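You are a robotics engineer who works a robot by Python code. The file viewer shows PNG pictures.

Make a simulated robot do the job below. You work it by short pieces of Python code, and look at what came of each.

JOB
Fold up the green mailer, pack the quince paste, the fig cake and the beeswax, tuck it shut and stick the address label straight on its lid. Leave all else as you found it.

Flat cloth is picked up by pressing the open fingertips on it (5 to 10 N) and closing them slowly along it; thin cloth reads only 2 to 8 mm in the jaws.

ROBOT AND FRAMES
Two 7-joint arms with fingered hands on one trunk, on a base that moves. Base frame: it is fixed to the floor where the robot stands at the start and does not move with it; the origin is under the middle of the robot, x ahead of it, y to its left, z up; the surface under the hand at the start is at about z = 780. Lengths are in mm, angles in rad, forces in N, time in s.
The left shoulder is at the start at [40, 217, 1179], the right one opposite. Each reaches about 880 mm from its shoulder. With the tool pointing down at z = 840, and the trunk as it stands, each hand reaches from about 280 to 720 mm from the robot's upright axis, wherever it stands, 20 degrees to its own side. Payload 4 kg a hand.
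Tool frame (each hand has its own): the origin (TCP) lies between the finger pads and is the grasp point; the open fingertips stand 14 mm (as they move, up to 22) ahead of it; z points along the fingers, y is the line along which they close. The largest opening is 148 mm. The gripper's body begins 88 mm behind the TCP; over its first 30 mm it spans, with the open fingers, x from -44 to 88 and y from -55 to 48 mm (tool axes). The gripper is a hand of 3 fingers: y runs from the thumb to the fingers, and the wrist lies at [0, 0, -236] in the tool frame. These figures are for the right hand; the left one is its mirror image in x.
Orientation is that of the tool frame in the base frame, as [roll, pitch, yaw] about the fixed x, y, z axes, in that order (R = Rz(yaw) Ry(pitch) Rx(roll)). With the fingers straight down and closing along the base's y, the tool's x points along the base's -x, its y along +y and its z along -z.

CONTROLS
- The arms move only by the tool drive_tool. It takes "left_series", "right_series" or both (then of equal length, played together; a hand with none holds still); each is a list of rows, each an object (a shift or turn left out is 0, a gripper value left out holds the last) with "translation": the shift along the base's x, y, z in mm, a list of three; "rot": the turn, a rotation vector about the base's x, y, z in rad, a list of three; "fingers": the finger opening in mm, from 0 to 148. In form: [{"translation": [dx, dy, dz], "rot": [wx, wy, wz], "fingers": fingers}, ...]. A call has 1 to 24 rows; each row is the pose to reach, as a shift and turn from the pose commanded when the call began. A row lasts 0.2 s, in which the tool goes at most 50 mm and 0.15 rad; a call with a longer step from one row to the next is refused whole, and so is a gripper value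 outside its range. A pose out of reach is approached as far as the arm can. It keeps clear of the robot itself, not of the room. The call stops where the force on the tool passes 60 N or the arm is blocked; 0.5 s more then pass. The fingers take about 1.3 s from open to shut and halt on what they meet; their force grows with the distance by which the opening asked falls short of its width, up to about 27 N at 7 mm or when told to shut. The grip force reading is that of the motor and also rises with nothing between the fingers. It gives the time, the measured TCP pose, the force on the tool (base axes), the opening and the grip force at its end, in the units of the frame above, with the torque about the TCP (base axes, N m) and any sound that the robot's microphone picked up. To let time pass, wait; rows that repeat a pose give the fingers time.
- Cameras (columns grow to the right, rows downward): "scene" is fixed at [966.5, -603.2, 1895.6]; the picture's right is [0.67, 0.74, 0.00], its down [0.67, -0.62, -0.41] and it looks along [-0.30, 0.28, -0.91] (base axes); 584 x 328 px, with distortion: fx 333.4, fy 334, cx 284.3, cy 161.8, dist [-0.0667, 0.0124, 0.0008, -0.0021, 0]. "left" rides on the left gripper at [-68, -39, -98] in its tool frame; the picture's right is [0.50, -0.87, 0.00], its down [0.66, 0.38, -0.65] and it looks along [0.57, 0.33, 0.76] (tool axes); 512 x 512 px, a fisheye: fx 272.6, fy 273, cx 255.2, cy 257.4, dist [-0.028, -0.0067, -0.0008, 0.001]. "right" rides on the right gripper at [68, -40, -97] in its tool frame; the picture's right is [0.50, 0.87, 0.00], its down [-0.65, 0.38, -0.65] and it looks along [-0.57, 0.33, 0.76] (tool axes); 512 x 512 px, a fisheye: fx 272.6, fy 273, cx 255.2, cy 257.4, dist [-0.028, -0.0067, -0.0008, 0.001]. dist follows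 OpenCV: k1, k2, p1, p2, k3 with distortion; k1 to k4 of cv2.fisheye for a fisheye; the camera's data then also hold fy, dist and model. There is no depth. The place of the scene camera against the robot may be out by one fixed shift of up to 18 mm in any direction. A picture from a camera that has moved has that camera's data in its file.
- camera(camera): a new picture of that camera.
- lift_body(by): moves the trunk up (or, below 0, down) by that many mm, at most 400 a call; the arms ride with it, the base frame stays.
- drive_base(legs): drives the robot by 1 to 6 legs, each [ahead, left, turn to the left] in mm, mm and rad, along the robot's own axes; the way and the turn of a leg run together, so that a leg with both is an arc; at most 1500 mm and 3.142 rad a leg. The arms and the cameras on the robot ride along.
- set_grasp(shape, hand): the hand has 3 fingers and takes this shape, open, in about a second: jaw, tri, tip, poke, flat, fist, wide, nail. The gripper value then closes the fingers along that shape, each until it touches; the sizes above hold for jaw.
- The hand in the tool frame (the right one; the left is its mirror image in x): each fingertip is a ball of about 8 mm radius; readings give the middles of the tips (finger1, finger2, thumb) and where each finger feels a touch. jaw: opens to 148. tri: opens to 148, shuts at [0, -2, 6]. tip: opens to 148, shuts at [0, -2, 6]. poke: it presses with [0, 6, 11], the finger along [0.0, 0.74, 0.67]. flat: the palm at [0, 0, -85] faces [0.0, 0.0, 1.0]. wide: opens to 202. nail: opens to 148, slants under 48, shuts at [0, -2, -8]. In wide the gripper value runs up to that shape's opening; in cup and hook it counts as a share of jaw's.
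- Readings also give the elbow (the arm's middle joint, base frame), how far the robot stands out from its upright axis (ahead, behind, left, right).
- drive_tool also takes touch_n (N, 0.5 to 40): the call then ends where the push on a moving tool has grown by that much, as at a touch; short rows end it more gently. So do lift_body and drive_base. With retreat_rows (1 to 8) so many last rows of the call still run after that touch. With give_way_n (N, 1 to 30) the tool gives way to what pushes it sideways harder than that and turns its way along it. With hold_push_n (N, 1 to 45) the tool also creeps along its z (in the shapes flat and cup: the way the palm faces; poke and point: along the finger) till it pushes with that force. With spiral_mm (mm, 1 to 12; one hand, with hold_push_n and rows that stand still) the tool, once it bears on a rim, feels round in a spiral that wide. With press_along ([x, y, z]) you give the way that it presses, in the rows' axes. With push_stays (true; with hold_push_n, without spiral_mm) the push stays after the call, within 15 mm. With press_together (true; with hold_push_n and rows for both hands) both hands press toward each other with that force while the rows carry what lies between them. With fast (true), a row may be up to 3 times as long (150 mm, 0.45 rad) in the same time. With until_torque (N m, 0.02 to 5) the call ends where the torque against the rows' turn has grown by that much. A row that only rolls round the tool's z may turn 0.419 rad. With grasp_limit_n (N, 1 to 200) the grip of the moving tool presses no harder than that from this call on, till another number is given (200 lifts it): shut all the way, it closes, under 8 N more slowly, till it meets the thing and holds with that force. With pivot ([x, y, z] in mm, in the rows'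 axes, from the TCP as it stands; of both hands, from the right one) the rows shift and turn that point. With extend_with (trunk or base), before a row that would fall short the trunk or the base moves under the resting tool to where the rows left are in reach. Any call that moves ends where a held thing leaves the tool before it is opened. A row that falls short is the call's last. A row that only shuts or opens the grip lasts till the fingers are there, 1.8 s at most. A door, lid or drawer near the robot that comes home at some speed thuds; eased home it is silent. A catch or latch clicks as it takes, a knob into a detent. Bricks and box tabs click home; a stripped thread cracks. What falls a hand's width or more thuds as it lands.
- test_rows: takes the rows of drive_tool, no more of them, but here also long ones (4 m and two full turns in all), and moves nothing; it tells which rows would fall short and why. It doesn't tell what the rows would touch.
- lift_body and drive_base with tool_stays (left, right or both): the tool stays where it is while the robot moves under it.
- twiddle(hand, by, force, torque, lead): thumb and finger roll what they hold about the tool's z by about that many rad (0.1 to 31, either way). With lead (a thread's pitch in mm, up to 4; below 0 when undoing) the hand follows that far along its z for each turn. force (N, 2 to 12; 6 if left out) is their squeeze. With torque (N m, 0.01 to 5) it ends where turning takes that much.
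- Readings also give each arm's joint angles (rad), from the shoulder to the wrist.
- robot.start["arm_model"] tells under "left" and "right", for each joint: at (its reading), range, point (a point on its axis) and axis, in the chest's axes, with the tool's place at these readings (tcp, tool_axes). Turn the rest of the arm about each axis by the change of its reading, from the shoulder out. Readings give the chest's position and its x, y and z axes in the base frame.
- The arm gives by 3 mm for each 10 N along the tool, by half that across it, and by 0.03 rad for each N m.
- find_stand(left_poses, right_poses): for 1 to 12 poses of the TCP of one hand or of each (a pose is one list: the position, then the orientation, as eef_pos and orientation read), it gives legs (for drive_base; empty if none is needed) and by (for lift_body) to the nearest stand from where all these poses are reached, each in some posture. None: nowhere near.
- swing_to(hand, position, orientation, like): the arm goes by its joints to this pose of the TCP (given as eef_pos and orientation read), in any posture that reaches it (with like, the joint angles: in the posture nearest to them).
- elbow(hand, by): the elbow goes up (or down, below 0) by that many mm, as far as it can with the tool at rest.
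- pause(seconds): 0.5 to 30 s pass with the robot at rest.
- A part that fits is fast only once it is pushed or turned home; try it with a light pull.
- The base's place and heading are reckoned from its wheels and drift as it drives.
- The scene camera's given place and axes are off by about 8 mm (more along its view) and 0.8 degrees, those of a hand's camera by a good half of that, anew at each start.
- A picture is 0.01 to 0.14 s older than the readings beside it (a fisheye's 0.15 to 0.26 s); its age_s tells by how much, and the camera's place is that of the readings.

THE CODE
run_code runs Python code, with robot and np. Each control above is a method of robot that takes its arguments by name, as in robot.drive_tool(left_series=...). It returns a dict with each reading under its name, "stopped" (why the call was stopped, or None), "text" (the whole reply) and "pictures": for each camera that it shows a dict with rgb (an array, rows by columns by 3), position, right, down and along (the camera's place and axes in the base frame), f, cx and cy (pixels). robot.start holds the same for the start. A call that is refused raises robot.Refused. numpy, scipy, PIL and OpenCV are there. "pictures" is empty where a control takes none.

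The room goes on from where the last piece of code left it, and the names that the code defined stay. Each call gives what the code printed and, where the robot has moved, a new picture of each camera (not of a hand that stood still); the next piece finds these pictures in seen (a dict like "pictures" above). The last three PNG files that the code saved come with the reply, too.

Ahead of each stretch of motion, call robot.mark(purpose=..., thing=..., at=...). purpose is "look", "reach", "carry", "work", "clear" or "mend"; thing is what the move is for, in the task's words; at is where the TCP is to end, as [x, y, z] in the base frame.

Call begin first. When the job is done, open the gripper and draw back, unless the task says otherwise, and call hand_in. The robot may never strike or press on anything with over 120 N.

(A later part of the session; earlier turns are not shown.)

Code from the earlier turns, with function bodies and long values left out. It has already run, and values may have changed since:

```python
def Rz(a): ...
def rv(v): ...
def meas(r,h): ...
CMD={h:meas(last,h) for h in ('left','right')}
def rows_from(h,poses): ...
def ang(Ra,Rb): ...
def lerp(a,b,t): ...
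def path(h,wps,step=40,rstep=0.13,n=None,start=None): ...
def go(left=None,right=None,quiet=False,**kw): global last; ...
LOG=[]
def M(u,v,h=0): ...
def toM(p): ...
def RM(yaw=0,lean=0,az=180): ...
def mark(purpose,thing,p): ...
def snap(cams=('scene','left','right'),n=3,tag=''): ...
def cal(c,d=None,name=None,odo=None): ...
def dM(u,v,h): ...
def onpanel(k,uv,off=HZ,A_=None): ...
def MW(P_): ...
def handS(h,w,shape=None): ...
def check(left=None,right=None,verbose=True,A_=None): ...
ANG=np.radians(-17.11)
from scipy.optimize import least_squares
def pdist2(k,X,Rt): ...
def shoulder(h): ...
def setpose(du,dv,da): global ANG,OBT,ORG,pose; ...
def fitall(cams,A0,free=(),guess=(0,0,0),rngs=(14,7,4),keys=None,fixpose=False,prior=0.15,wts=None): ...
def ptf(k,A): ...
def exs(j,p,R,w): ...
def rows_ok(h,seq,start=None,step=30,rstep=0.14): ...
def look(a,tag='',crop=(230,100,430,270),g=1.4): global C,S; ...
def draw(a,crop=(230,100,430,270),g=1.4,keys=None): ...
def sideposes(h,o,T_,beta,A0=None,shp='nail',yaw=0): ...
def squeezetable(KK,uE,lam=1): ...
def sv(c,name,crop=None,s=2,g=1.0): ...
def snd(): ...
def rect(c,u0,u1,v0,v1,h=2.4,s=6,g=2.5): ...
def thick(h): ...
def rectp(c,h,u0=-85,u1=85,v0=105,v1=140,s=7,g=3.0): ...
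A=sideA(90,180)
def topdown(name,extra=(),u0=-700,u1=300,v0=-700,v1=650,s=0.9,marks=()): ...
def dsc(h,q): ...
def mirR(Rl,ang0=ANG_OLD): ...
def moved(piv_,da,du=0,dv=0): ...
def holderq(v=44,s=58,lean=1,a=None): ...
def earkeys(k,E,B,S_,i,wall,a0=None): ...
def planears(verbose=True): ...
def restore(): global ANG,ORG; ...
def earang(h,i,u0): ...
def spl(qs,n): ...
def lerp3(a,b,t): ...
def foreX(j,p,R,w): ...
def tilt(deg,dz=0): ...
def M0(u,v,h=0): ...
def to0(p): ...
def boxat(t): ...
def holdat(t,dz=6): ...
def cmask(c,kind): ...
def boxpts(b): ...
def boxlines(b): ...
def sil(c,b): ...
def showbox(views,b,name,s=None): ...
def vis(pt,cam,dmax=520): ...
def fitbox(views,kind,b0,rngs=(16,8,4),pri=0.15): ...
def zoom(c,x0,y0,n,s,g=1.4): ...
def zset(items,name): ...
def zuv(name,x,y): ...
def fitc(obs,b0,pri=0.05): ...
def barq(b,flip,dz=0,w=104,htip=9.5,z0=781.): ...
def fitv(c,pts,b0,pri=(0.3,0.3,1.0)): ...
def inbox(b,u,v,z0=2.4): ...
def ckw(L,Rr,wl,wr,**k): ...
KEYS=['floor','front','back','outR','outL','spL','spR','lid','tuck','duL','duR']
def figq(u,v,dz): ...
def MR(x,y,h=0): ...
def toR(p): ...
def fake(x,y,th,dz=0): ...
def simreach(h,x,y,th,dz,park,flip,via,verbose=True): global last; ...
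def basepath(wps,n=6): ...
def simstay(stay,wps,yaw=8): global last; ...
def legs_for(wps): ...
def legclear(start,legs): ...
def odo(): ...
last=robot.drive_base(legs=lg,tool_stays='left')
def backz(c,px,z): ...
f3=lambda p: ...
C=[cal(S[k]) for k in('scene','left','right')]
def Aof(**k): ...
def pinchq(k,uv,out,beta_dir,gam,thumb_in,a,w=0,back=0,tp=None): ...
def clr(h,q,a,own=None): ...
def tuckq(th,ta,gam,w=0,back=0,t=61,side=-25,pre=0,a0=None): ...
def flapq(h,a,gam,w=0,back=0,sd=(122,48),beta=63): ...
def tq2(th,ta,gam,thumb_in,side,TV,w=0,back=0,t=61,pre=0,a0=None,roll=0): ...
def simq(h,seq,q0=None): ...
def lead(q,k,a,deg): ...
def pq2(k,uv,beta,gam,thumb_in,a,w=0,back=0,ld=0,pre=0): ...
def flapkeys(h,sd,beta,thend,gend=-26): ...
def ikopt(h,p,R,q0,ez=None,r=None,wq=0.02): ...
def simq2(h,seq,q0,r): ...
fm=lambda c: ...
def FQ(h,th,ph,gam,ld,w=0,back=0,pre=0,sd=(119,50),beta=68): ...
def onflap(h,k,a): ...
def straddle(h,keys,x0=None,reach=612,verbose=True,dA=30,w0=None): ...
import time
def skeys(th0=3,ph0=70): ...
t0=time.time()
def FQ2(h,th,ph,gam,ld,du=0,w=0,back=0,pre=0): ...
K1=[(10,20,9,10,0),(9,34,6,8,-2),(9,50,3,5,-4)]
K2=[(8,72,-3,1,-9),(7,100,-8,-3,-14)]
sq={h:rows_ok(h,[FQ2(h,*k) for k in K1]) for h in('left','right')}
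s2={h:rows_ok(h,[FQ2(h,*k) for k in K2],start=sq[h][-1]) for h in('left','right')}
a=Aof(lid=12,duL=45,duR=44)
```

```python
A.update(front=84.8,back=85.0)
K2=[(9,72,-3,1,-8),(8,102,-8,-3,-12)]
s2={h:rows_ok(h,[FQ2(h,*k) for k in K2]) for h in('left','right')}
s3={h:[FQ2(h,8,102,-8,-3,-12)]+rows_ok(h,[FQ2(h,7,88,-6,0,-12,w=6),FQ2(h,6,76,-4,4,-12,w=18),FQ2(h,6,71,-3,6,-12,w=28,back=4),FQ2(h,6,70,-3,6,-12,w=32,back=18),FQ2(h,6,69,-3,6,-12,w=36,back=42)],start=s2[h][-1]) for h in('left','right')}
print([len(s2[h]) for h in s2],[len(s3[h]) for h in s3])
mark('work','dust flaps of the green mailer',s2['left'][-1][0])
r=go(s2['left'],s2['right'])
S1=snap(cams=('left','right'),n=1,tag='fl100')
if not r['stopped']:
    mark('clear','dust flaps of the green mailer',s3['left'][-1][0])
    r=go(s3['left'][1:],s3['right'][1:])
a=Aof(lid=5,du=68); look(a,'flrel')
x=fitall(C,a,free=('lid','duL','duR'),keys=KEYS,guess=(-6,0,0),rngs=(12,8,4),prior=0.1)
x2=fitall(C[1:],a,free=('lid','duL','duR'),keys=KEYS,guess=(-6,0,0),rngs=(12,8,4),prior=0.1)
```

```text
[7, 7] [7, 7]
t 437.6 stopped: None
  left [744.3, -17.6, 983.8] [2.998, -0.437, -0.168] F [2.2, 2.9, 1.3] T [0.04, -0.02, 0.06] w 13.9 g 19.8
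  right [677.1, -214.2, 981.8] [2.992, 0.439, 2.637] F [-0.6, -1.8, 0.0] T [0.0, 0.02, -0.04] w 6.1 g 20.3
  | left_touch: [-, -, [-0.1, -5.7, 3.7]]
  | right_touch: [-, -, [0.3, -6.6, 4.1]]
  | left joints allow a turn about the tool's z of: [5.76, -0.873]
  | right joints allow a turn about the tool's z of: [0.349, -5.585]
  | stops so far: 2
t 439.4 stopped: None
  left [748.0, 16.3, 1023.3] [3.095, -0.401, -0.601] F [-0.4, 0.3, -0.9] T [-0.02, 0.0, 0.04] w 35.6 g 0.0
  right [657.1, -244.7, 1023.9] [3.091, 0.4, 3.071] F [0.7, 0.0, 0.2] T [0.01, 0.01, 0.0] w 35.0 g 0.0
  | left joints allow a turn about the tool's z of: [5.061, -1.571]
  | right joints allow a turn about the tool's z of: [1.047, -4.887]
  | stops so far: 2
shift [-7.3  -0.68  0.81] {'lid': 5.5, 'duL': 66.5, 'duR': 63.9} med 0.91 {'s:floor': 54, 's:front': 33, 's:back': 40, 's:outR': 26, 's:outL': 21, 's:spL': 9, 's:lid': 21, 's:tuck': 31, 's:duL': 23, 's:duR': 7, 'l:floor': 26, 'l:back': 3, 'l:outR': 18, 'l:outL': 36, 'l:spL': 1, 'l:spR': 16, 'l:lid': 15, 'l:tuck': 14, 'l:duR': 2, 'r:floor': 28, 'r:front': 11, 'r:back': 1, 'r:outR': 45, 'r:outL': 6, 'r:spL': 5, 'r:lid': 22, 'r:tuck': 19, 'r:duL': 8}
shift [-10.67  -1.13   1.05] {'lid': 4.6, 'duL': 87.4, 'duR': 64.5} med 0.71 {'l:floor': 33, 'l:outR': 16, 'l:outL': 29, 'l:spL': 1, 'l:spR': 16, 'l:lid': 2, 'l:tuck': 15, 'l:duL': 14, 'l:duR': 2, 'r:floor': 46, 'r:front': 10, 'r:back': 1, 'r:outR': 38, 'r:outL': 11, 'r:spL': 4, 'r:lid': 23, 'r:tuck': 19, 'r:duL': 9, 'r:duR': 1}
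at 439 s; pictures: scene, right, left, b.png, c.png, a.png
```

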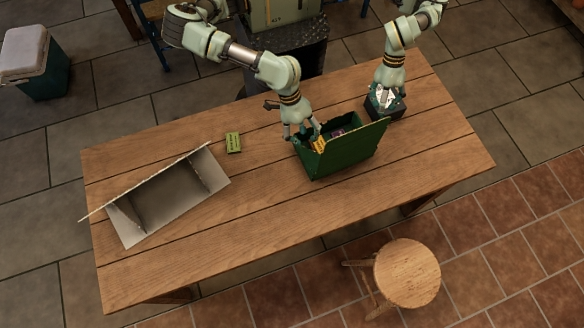

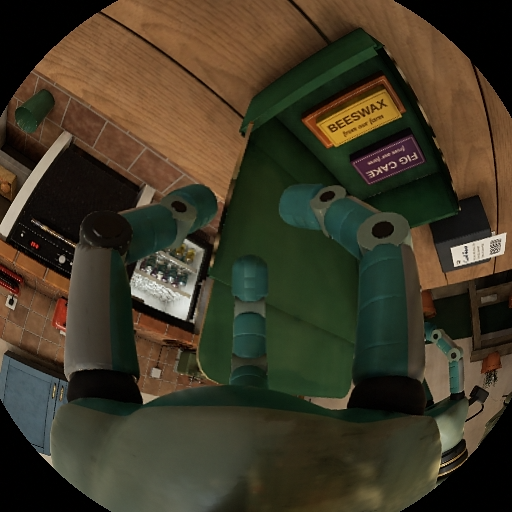

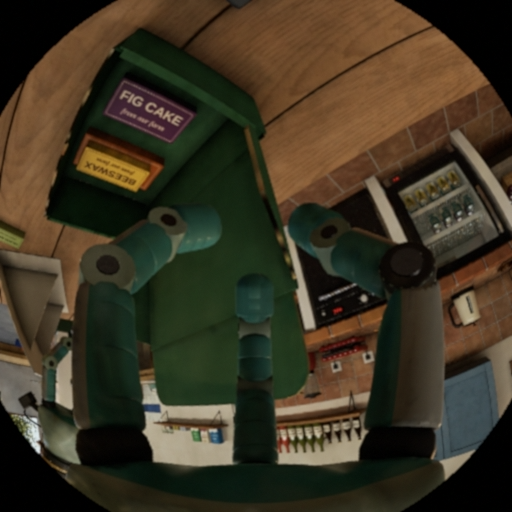

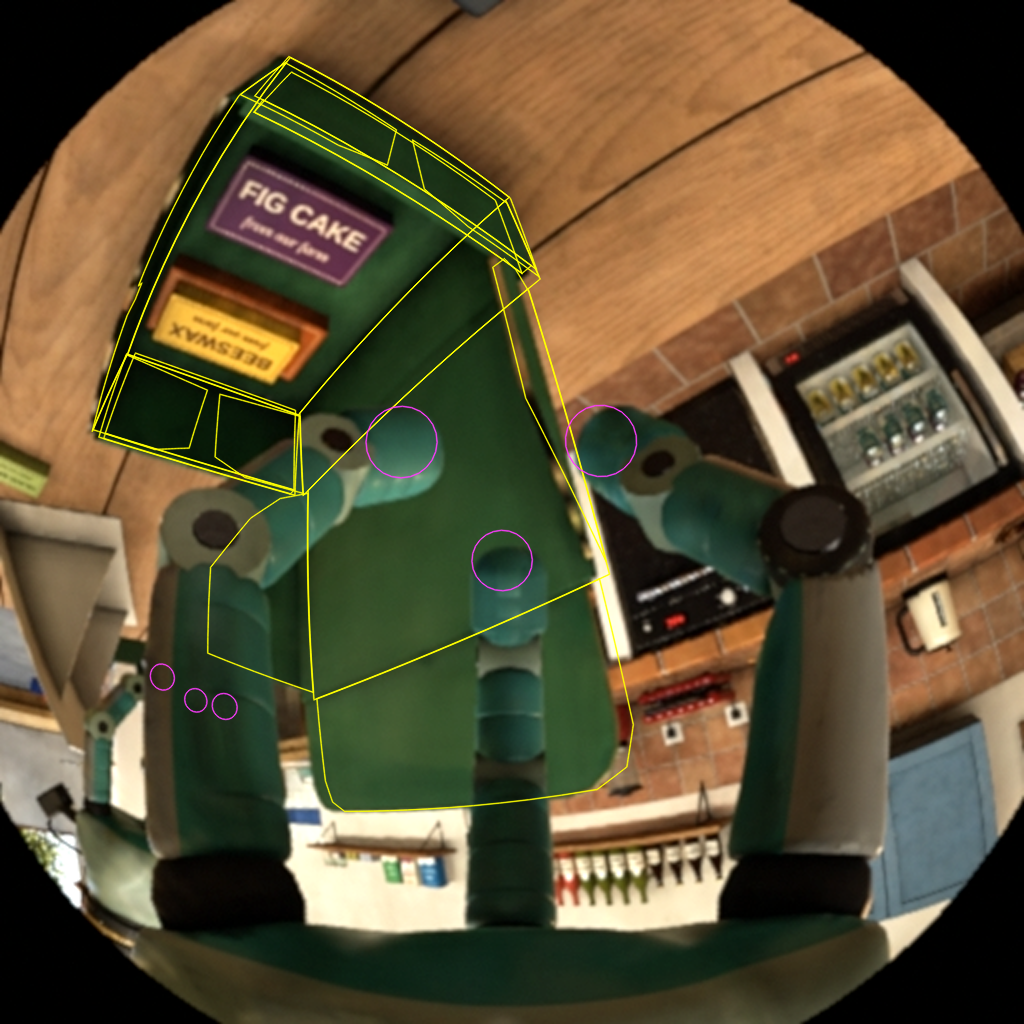

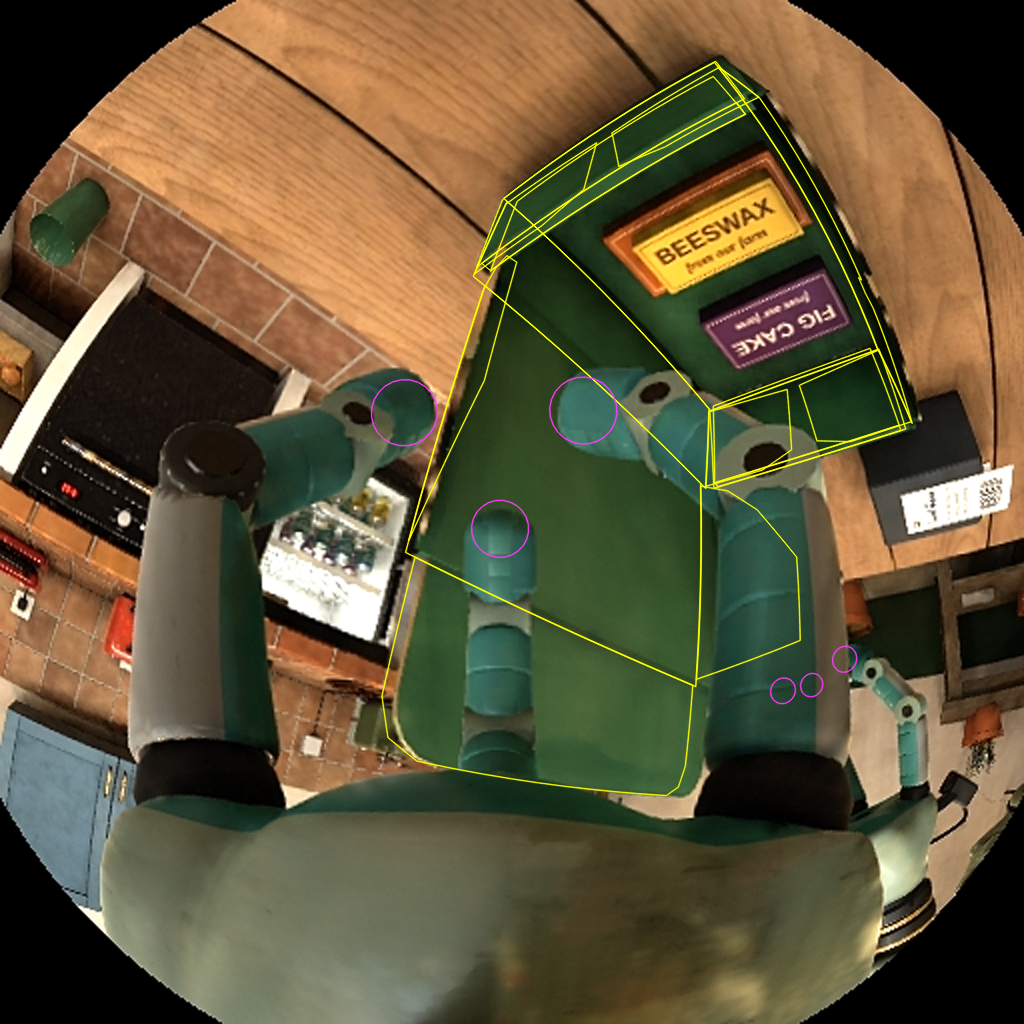

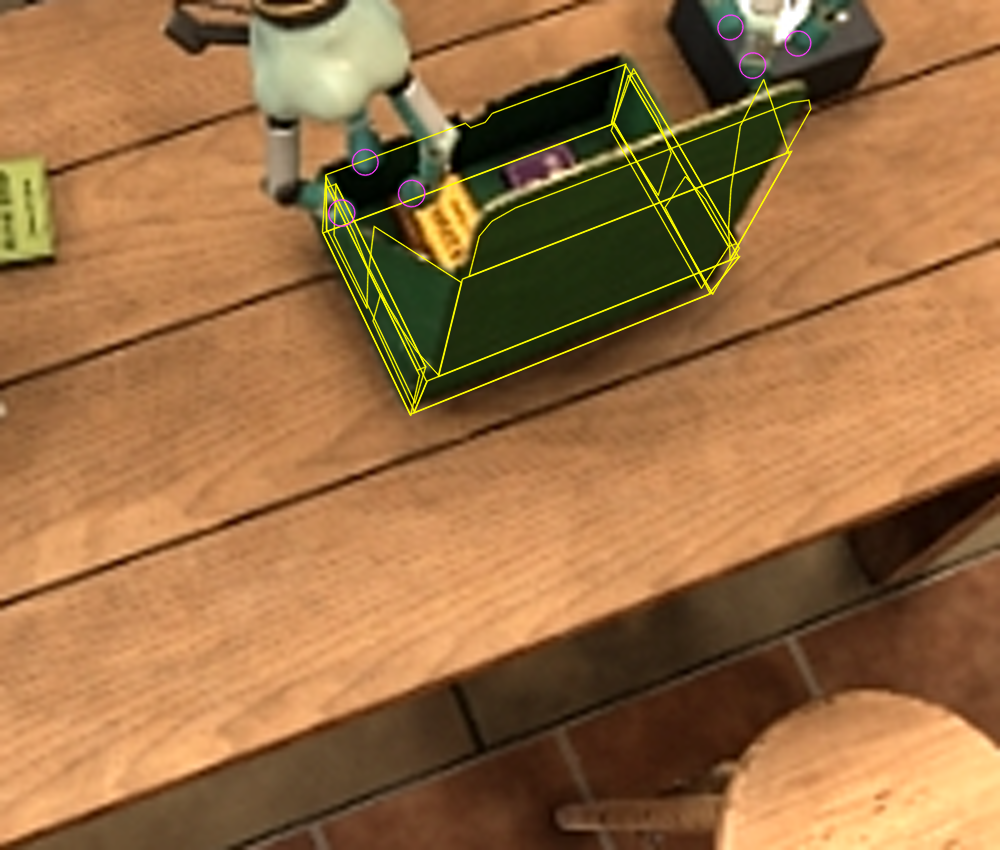

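```python
A.update(lid=5.5,duL=66.5,duR=64.5)
x=fitall(C,A,free=('lid','tuck','back'),keys=KEYS,guess=(-7.3,-0.7,0.6),rngs=(6,4,3),prior=0.15)
setpose(*x[:3]); A.update(lid=x[3],tuck=x[4],back=x[5])
def TQ(th,ta,gam,ld,w=0,back=0,pre=0):
    a=Aof(lid=th,tuck=ta); return pq2('tuck',(317+58,93),54,gam,False,a,w,back,ld,pre),a
th0=A['lid']
qT0=TQ(th0,0,5,2,34,36)[0]
pl,Rl=CMD['left']
sL=spl([(pl,Rl,36),(M(42,160,285),lerp((pl,Rl),qT0,0.45)[1],35),qT0],12)
oR,XR,_=straddle('right',skeys(th0,65),verbose=False)
hovR=(oR[0][0]+dM(4,-42,10),oR[0][1],oR[0][2]); pr_,Rr=CMD['right']
sR=spl([(pr_,Rr,36),(M(45,-178,256),lerp((pr_,Rr),hovR,0.5)[1],38),hovR],12)
check(sL,sR,A_=A)
for h,s_ in(('left',sL),('right',sR)): print(h,max(ang(a[1],b[1]) for a,b in zip(s_,s_[1:])),min(clr(h,q,A)[0] for q in s_))
TH=[(th0,0,5,2,0),(9,5,6,9,1),(12,14,6,11,1.5),(13,28,4,10,1.5),(13,45,1,7,1.5),(12,65,-3,4,1.5),(11,88,-8,0,1.5)]
qs=[TQ(th,ta,g,ld,pre=pr) for th,ta,g,ld,pr in TH]; sT=rows_ok('left',[q for q,a in qs],start=qT0)
Q,E,m=simq('left',sL+sT); print(E.max().round(),m.round(2),Q[-1].round(2),len(sT))
for q,a in qs: print('  ',toM(q[0]).round(),fm(clr('left',q,a,'tuck')),fm(clr('right',hovR,a))[0])
print(robot.test_rows(left_series=rows_from('left',sL[1::2]+sT),right_series=rows_from('right',(sR[1::2]+[hovR]*30)[:6+len(sT)]))['text'][:200])
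```

```text
shift [-6.62 -0.59  0.59] {'lid': 1.0, 'tuck': -0.8, 'back': 88.4} med 0.76 {'s:floor': 54, 's:front': 36, 's:back': 44, 's:outR': 26, 's:outL': 22, 's:spL': 9, 's:lid': 25, 's:tuck': 31, 's:duL': 23, 's:duR': 7, 'l:floor': 25, 'l:front': 1, 'l:outR': 18, 'l:outL': 16, 'l:spL': 1, 'l:spR': 15, 'l:lid': 12, 'l:tuck': 15, 'l:duR': 2, 'r:floor': 24, 'r:front': 11, 'r:outR': 43, 'r:outL': 4, 'r:spL': 5, 'r:lid': 21, 'r:tuck': 19, 'r:duL': 9}
12 rows {'l -ik': (-0.1, 9), 'l table': (228, 0, 'f0.2'), 'r -ik': (-0.1, 9), 'r table': (214, 11, 'f0.2'), 'hands': (217, 0, 'f1.0', 'f1.0')}
  left [ 1.59  0.56 -1.04  0.99 -1.63  1.75  0.05] elbow [-189.  391.  343.]
  right [ 1.99  0.23 -2.19  0.76 -1.35  1.65  0.76] elbow [-211. -275.  453.]
left 0.11023904640271345 (18, 'tuck', np.str_('f2.2'))
right 0.03682808148844031 (22, 'tuck', np.str_('f1.0'))
0.0 [1.29 0.93 1.3  0.44 0.57 0.98 1.32] [ 0.83  0.9  -0.85  2.06 -2.22  0.41 -0.01] 15
   [ 82.  96. 298.] [(10, 'tuck', 'f0.1'), (42, 'lid', 'f0.2'), (48, 'duL', 'f0.2')] (22, 'tuck', 'f1.0')
   [ 47.  96. 294.] [(10, 'tuck', 'f0.1'), (40, 'lid', 'f0.2'), (46, 'duL', 'f0.2')] (42, 'lid', 'f1.2')
   [ 27.  96. 287.] [(9, 'tuck', 'f2.1'), (40, 'lid', 'f0.2'), (44, 'duL', 'f0.1')] (48, 'lid', 'f1.2')
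   [ 12.  96. 278.] [(10, 'tuck', 'f0.1'), (40, 'lid', 'f0.2'), (42, 'duL', 'f0.1')] (51, 'duR', 'f1.2')
   [  1.  96. 265.] [(10, 'tuck', 'f0.1'), (34, 'duL', 'f0.1'), (41, 'lid', 'f0.2')] (51, 'duR', 'f1.2')
   [ -4.  96. 248.] [(9, 'tuck', 'f0.1'), (21, 'duL', 'f0.1'), (41, 'lid', 'f0.2')] (48, 'lid', 'f1.2')
   [ -2.  96. 226.] [(3, 'duL', 'f0.1'), (9, 'tuck', 'f0.1'), (42, 'lid', 'f0.2')] (46, 'lid', 'f1.2')
every row is in reach
left fingertips at the last pose, as now bent (base frame): [[741.0, -14.0, 996.0], [699.0, -27.0, 992.0], [717.0, -24.0, 1033.0]]
right fingertips at the last pose, as now bent
at 439 s; pictures: scene
```

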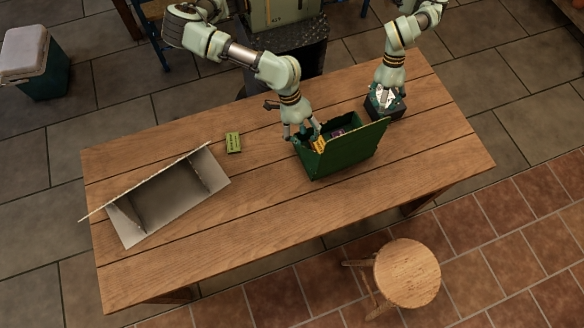

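```python
mark('reach','tuck of the green mailer',qT0[0])
r=go(sL,sR)
look(A,'tkpre')
x=fitall(C,A,free=('lid','tuck','back','duL','duR'),keys=KEYS,rngs=(6,4,3),prior=0.15)
x2=fitall(C[1:],A,free=('lid','tuck','back','duL','duR'),keys=KEYS,rngs=(6,4,3),prior=0.15)
```

```text
t 443.4 stopped: None
  left [805.2, -14.4, 1099.8] [-3.01, -0.949, -1.925] F [-0.6, -0.9, 0.2] T [0.0, 0.02, -0.01] w 34.7 g 0.2
  right [717.2, -306.7, 1013.6] [3.126, 0.174, -2.824] F [0.0, -0.6, 0.0] T [-0.05, 0.01, -0.02] w 37.5 g 0.0
  | left joints allow a turn about the tool's z of: [2.967, -2.967]
  | right joints allow a turn about the tool's z of: [2.269, -3.665]
  | stops so far: 2
shift [ 0.86 -0.23  0.44] {'lid': 1.5, 'tuck': -2.3, 'back': 88.5, 'duL': 59.1, 'duR': 60.1} med 0.85 {'s:floor': 44, 's:front': 30, 's:back': 43, 's:outR': 11, 's:outL': 21, 's:spL': 9, 's:lid': 24, 's:tuck': 31, 's:duL': 24, 's:duR': 3, 'l:floor': 15, 'l:front': 21, 'l:outR': 24, 'l:outL': 8, 'l:spR': 15, 'l:lid': 3, 'l:tuck': 9, 'l:duL': 1, 'l:duR': 20, 'r:floor': 21, 'r:front': 30, 'r:back': 3, 'r:outR': 45, 'r:outL': 5, 'r:spL': 4, 'r:spR': 7, 'r:lid': 15, 'r:tuck': 4, 'r:duL': 4, 'r:duR': 20}
shift [ 2.67 -0.83 -0.38] {'lid': 2.2, 'tuck': -0.1, 'back': 88.2, 'duL': 61.8, 'duR': 57.8} med 0.62 {'l:floor': 30, 'l:front': 28, 'l:outR': 25, 'l:outL': 7, 'l:spR': 15, 'l:tuck': 10, 'l:duL': 3, 'l:duR': 19, 'r:floor': 22, 'r:front': 28, 'r:back': 6, 'r:outR': 44, 'r:outL': 4, 'r:spL': 4, 'r:spR': 3, 'r:lid': 15, 'r:tuck': 6, 'r:duL': 4, 'r:duR': 18}
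at 443 s; pictures: scene, right, left, b.png, c.png, a.png
```

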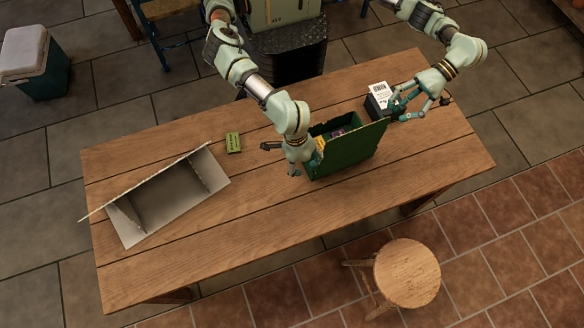

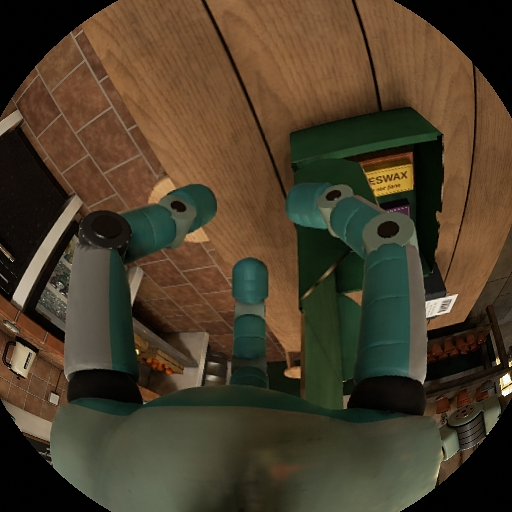

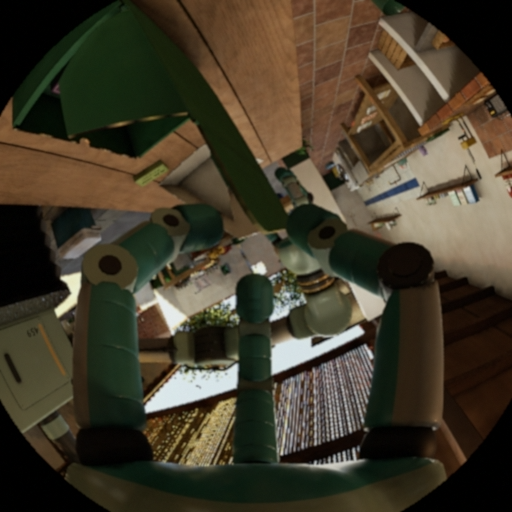

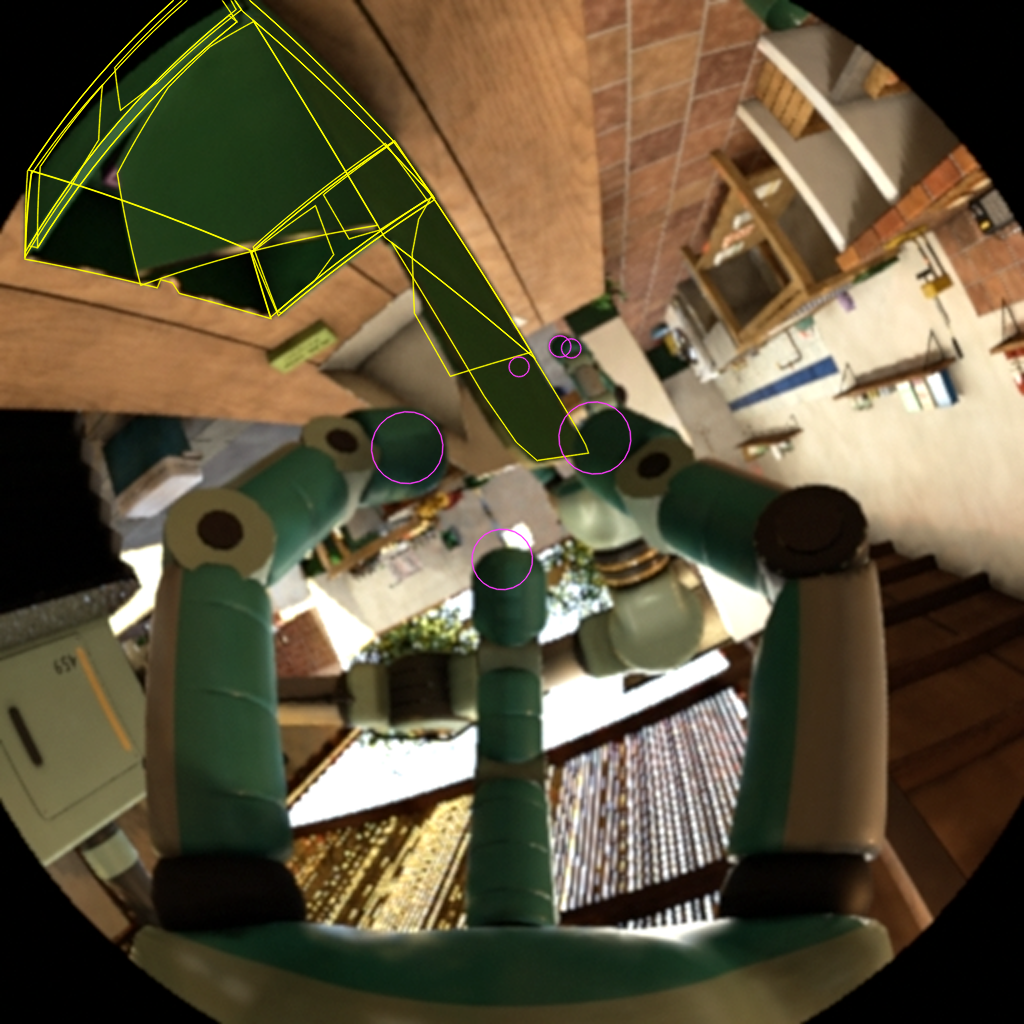

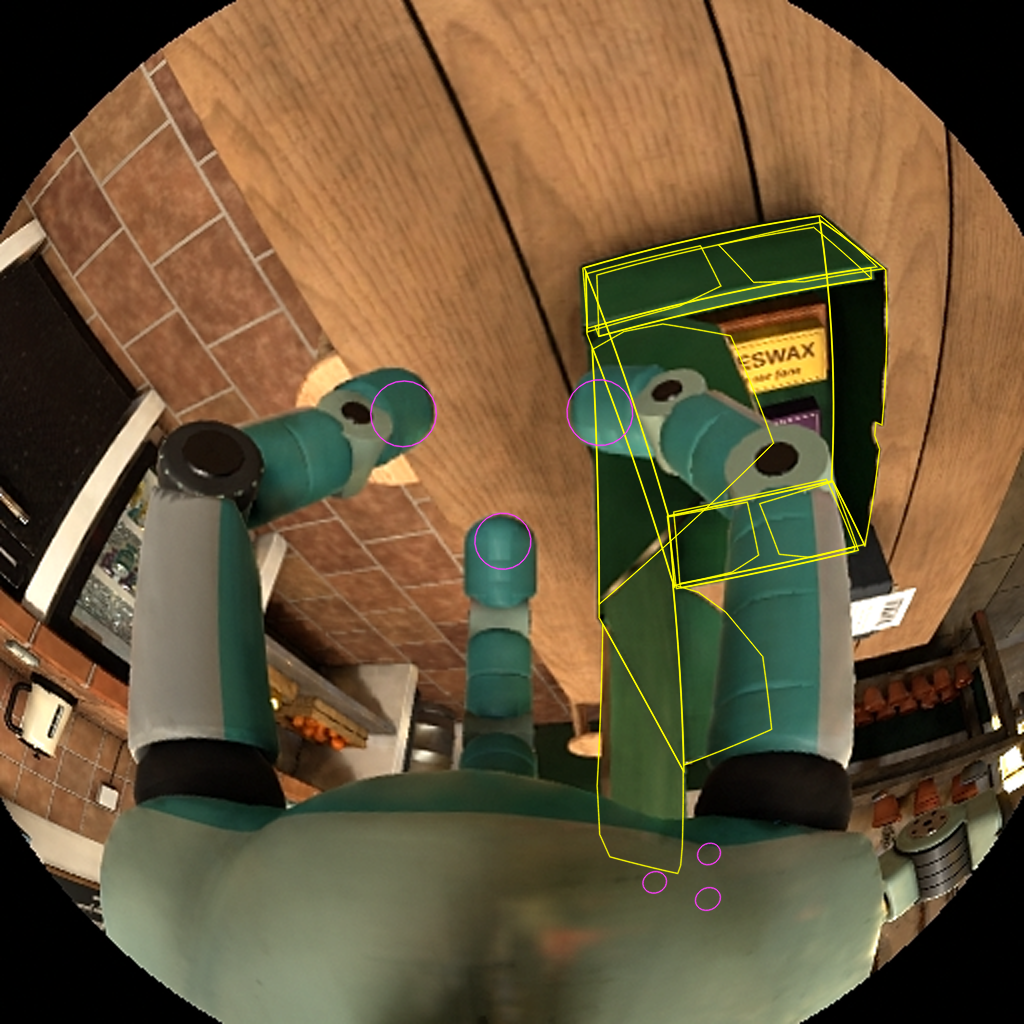

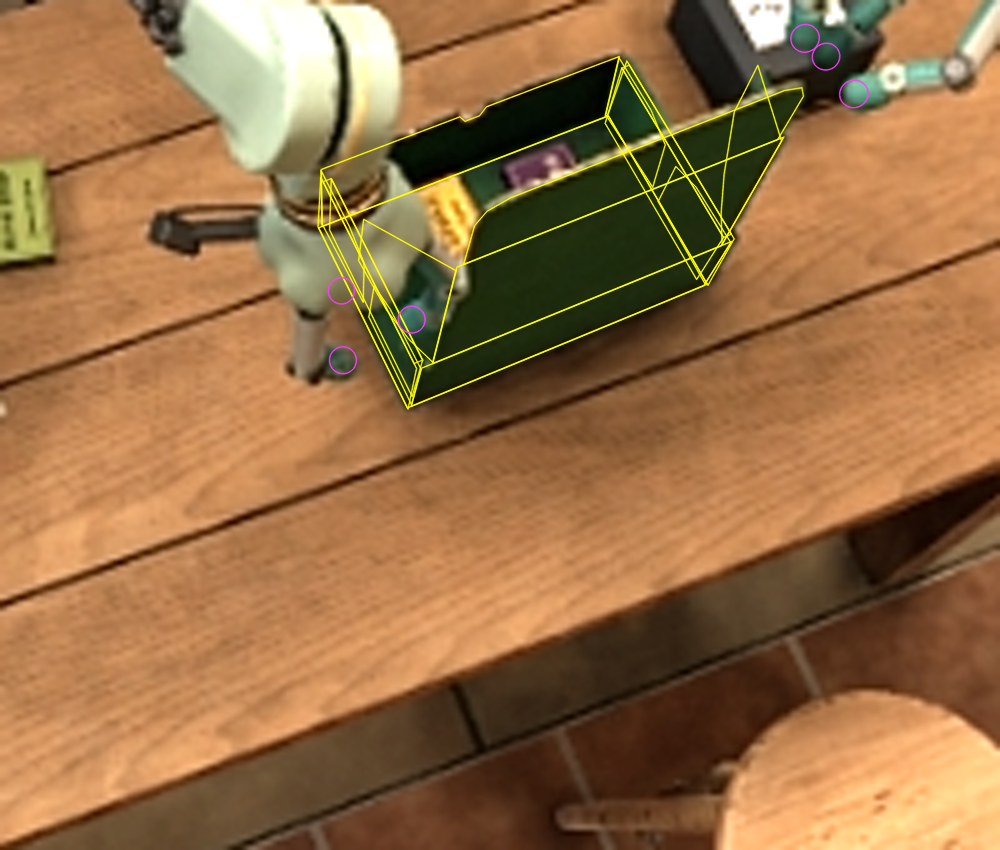

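```python
setpose(1.2,-0.4,0.1); A.update(lid=1.7,tuck=0,back=88.4,duL=61,duR=59); th0=1.7
sq=[TQ(th0,0,4,2,w,b)[0] for w,b in((33,22),(31,9),(26,1),(12,0),(0,0),(0,0))]
mark('reach','tuck of the green mailer',sq[-1][0])
r=go(left=sq,grasp_limit_n=24)
S1=snap(cams=('left','right'),n=1,tag='tkpin')
TH=[(7,5,6,9,1),(10,14,6,11,2),(11,28,4,10,2),(11,45,1,7,2)]
s1=rows_ok('left',[TQ(th,ta,g,ld,pre=pr)[0] for th,ta,g,ld,pr in TH])
mark('work','tuck of the green mailer',s1[-1][0])
if r['left_width']<20 and r['left_grip_force']>10:
    r=go(left=s1)
a=Aof(lid=12,tuck=42); look(a,'tk45')
x=fitall(C,a,free=('lid','tuck','back'),keys=KEYS,rngs=(10,6,4),prior=0.1)
```

```text
t 446.2 stopped: None
  left [796.7, -44.0, 1078.9] [-3.015, -0.949, -1.934] F [-0.8, -0.3, 0.1] T [0.01, 0.03, -0.08] w 2.0 g 24.1
  | left_mean force: [-0.16, -0.06, 0.09]
  | left_touch: [-, -, [-0.1, -3.4, 6.1]]
  | right_mean force: [-0.15, -0.14, 0.15]
  | left joints allow a turn about the tool's z of: [2.967, -2.967]
  | stops so far: 2
t 448.5 stopped: None
  left [724.3, -17.5, 1057.0] [-1.843, -0.395, -2.787] F [-1.5, 1.6, 9.0] T [0.02, 0.01, -0.12] w 1.7 g 23.7
  | left_touch: [-, -, [1.0, -7.9, 4.8]]
  | left joints allow a turn about the tool's z of: [4.712, -3.665]
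  | stops so far: 2
shift [-2.29  1.05  1.05] {'lid': 18.5, 'tuck': 24.7, 'back': 85.4} med 0.84 {'s:floor': 44, 's:front': 3, 's:back': 43, 's:outR': 10, 's:outL': 13, 's:spL': 2, 's:lid': 23, 's:tuck': 29, 's:duL': 19, 's:duR': 2, 'l:front': 14, 'l:back': 30, 'l:outR': 14, 'l:outL': 12, 'l:spR': 10, 'l:tuck': 22, 'l:duL': 28, 'l:duR': 28, 'r:floor': 23, 'r:front': 33, 'r:back': 36, 'r:outR': 45, 'r:outL': 4, 'r:spL': 2, 'r:spR': 5, 'r:tuck': 5, 'r:duL': 16, 'r:duR': 12}
at 449 s; pictures: scene, left, b.png, c.png, a.png
```

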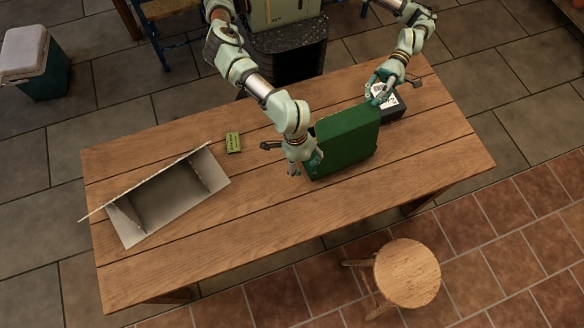

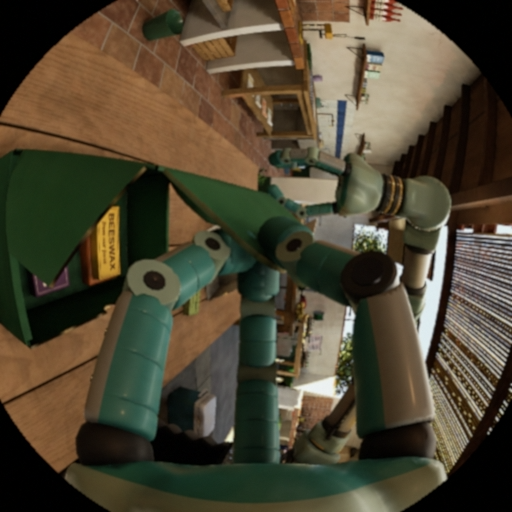

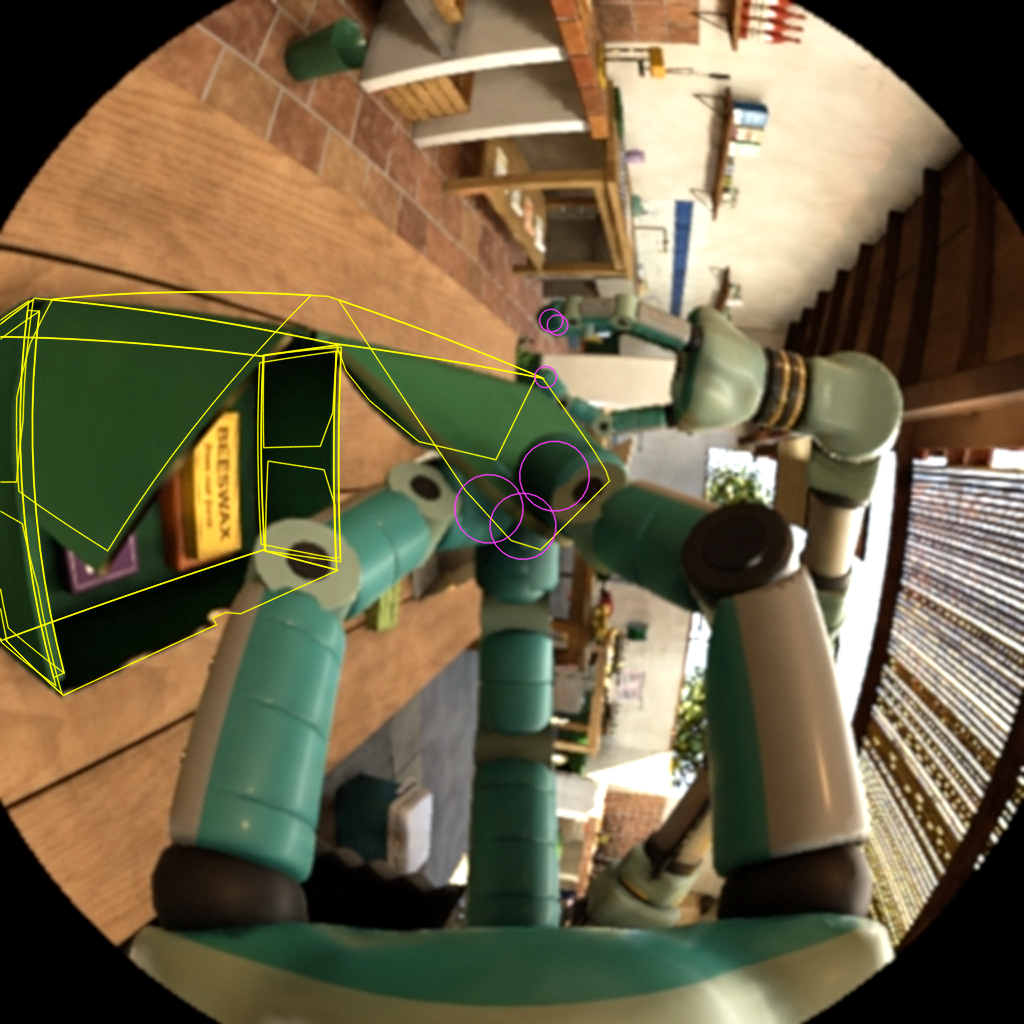

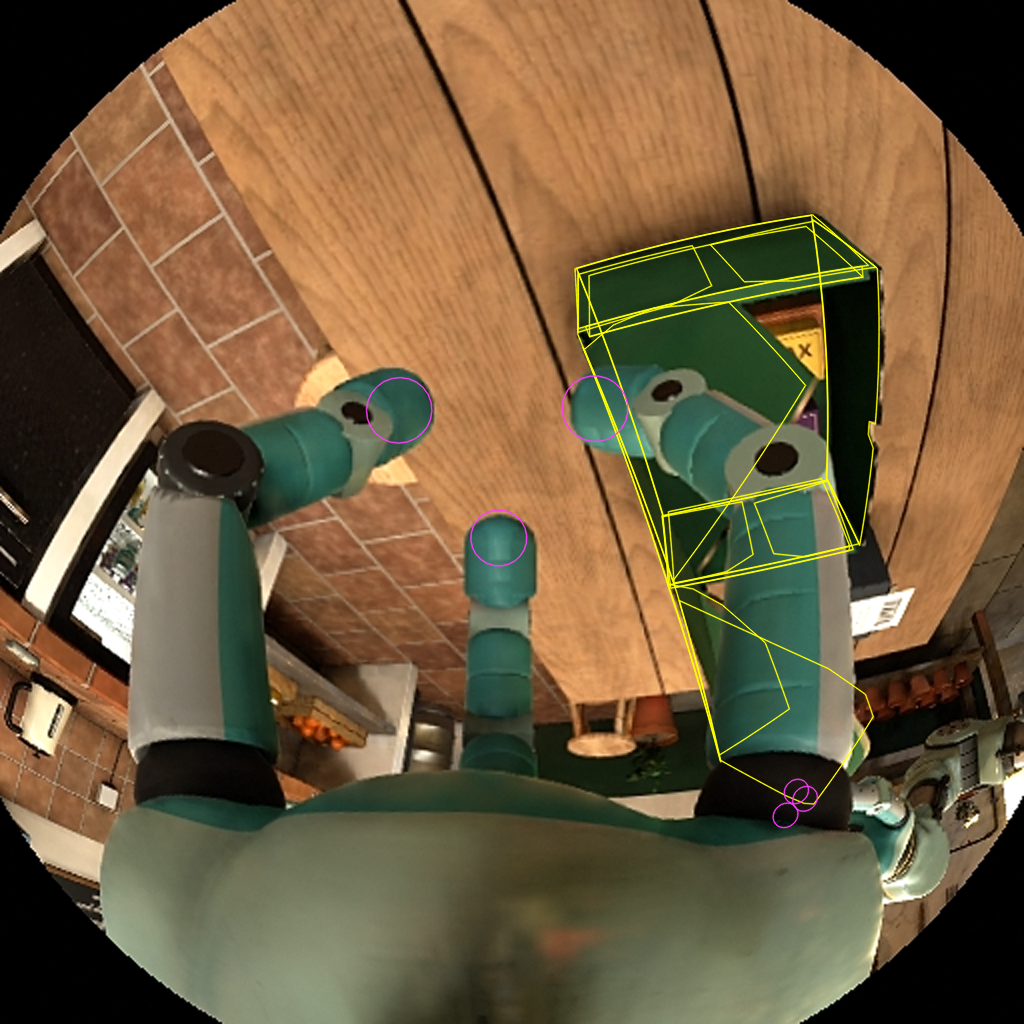

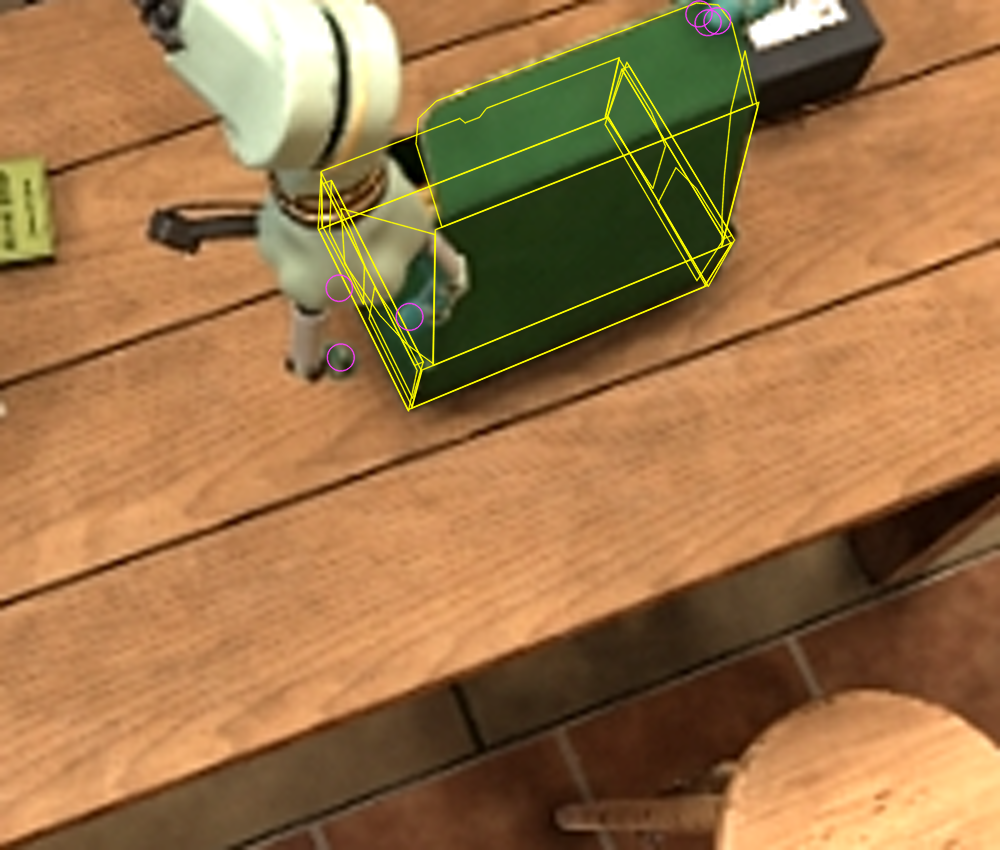

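```python
a=Aof(lid=18.5,tuck=27,back=85.4)
x=fitall(C[1:],a,free=('lid','tuck','back'),keys=KEYS,guess=(-2,1,1),rngs=(6,4,3),prior=0.1)
x1=fitall(C,a,free=('lid','tuck','back'),keys=KEYS,guess=(-2,1,1),rngs=(6,4,3),prior=0.1,wts=[0.5,1,1])
setpose(*x1[:3]); a.update(lid=x1[3],tuck=x1[4],back=x1[5])
c,T=onflap('left','tuck',a); print(c.round(1),T.round(1).tolist(), last['left_fingertips'])
print((toM(meas(last,'left')[0])-toM(CMD['left'][0])).round(1),ang(meas(last,'left')[1],CMD['left'][1]))
draw(a,(260,70,460,240)); sv(C[1],'tk45l.png',crop=(120,130,360,330),s=4,g=1.8)
```

```text
shift [-2.19  0.75  0.97] {'lid': 20.1, 'tuck': 50.3, 'back': 84.6} med 0.60 {'l:floor': 1, 'l:front': 14, 'l:back': 30, 'l:outR': 13, 'l:outL': 9, 'l:spR': 8, 'l:tuck': 22, 'l:duL': 28, 'l:duR': 29, 'r:floor': 23, 'r:front': 30, 'r:back': 9, 'r:outR': 45, 'r:outL': 4, 'r:spL': 3, 'r:tuck': 2, 'r:duL': 11, 'r:duR': 6}
shift [-2.32  0.91  1.04] {'lid': 20.1, 'tuck': 23.5, 'back': 84.6} med 0.50 {'s:floor': 44, 's:front': 3, 's:back': 42, 's:outR': 10, 's:outL': 13, 's:spL': 2, 's:lid': 23, 's:tuck': 29, 's:duL': 19, 's:duR': 1, 'l:front': 14, 'l:back': 29, 'l:outR': 14, 'l:outL': 7, 'l:spR': 9, 'l:tuck': 24, 'l:duL': 27, 'l:duR': 28, 'r:floor': 23, 'r:front': 30, 'r:back': 12, 'r:outR': 45, 'r:outL': 4, 'r:spL': 2, 'r:duL': 13, 'r:duR': 6}
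[374.9  92.1   1. ] [[369.5, 94.7, 8.9], [377.8, 89.0, 8.4], [376.0, 92.3, -6.7]] [[-2.1, 5.5, 4.2], [7.2, 1.6, 4.8], [-1.1, -11.4, 6.7]]
[-3.1  2.   8.8] 0.019969127633920534
at 449 s; pictures: c.png, a.png, tk45l.png
```

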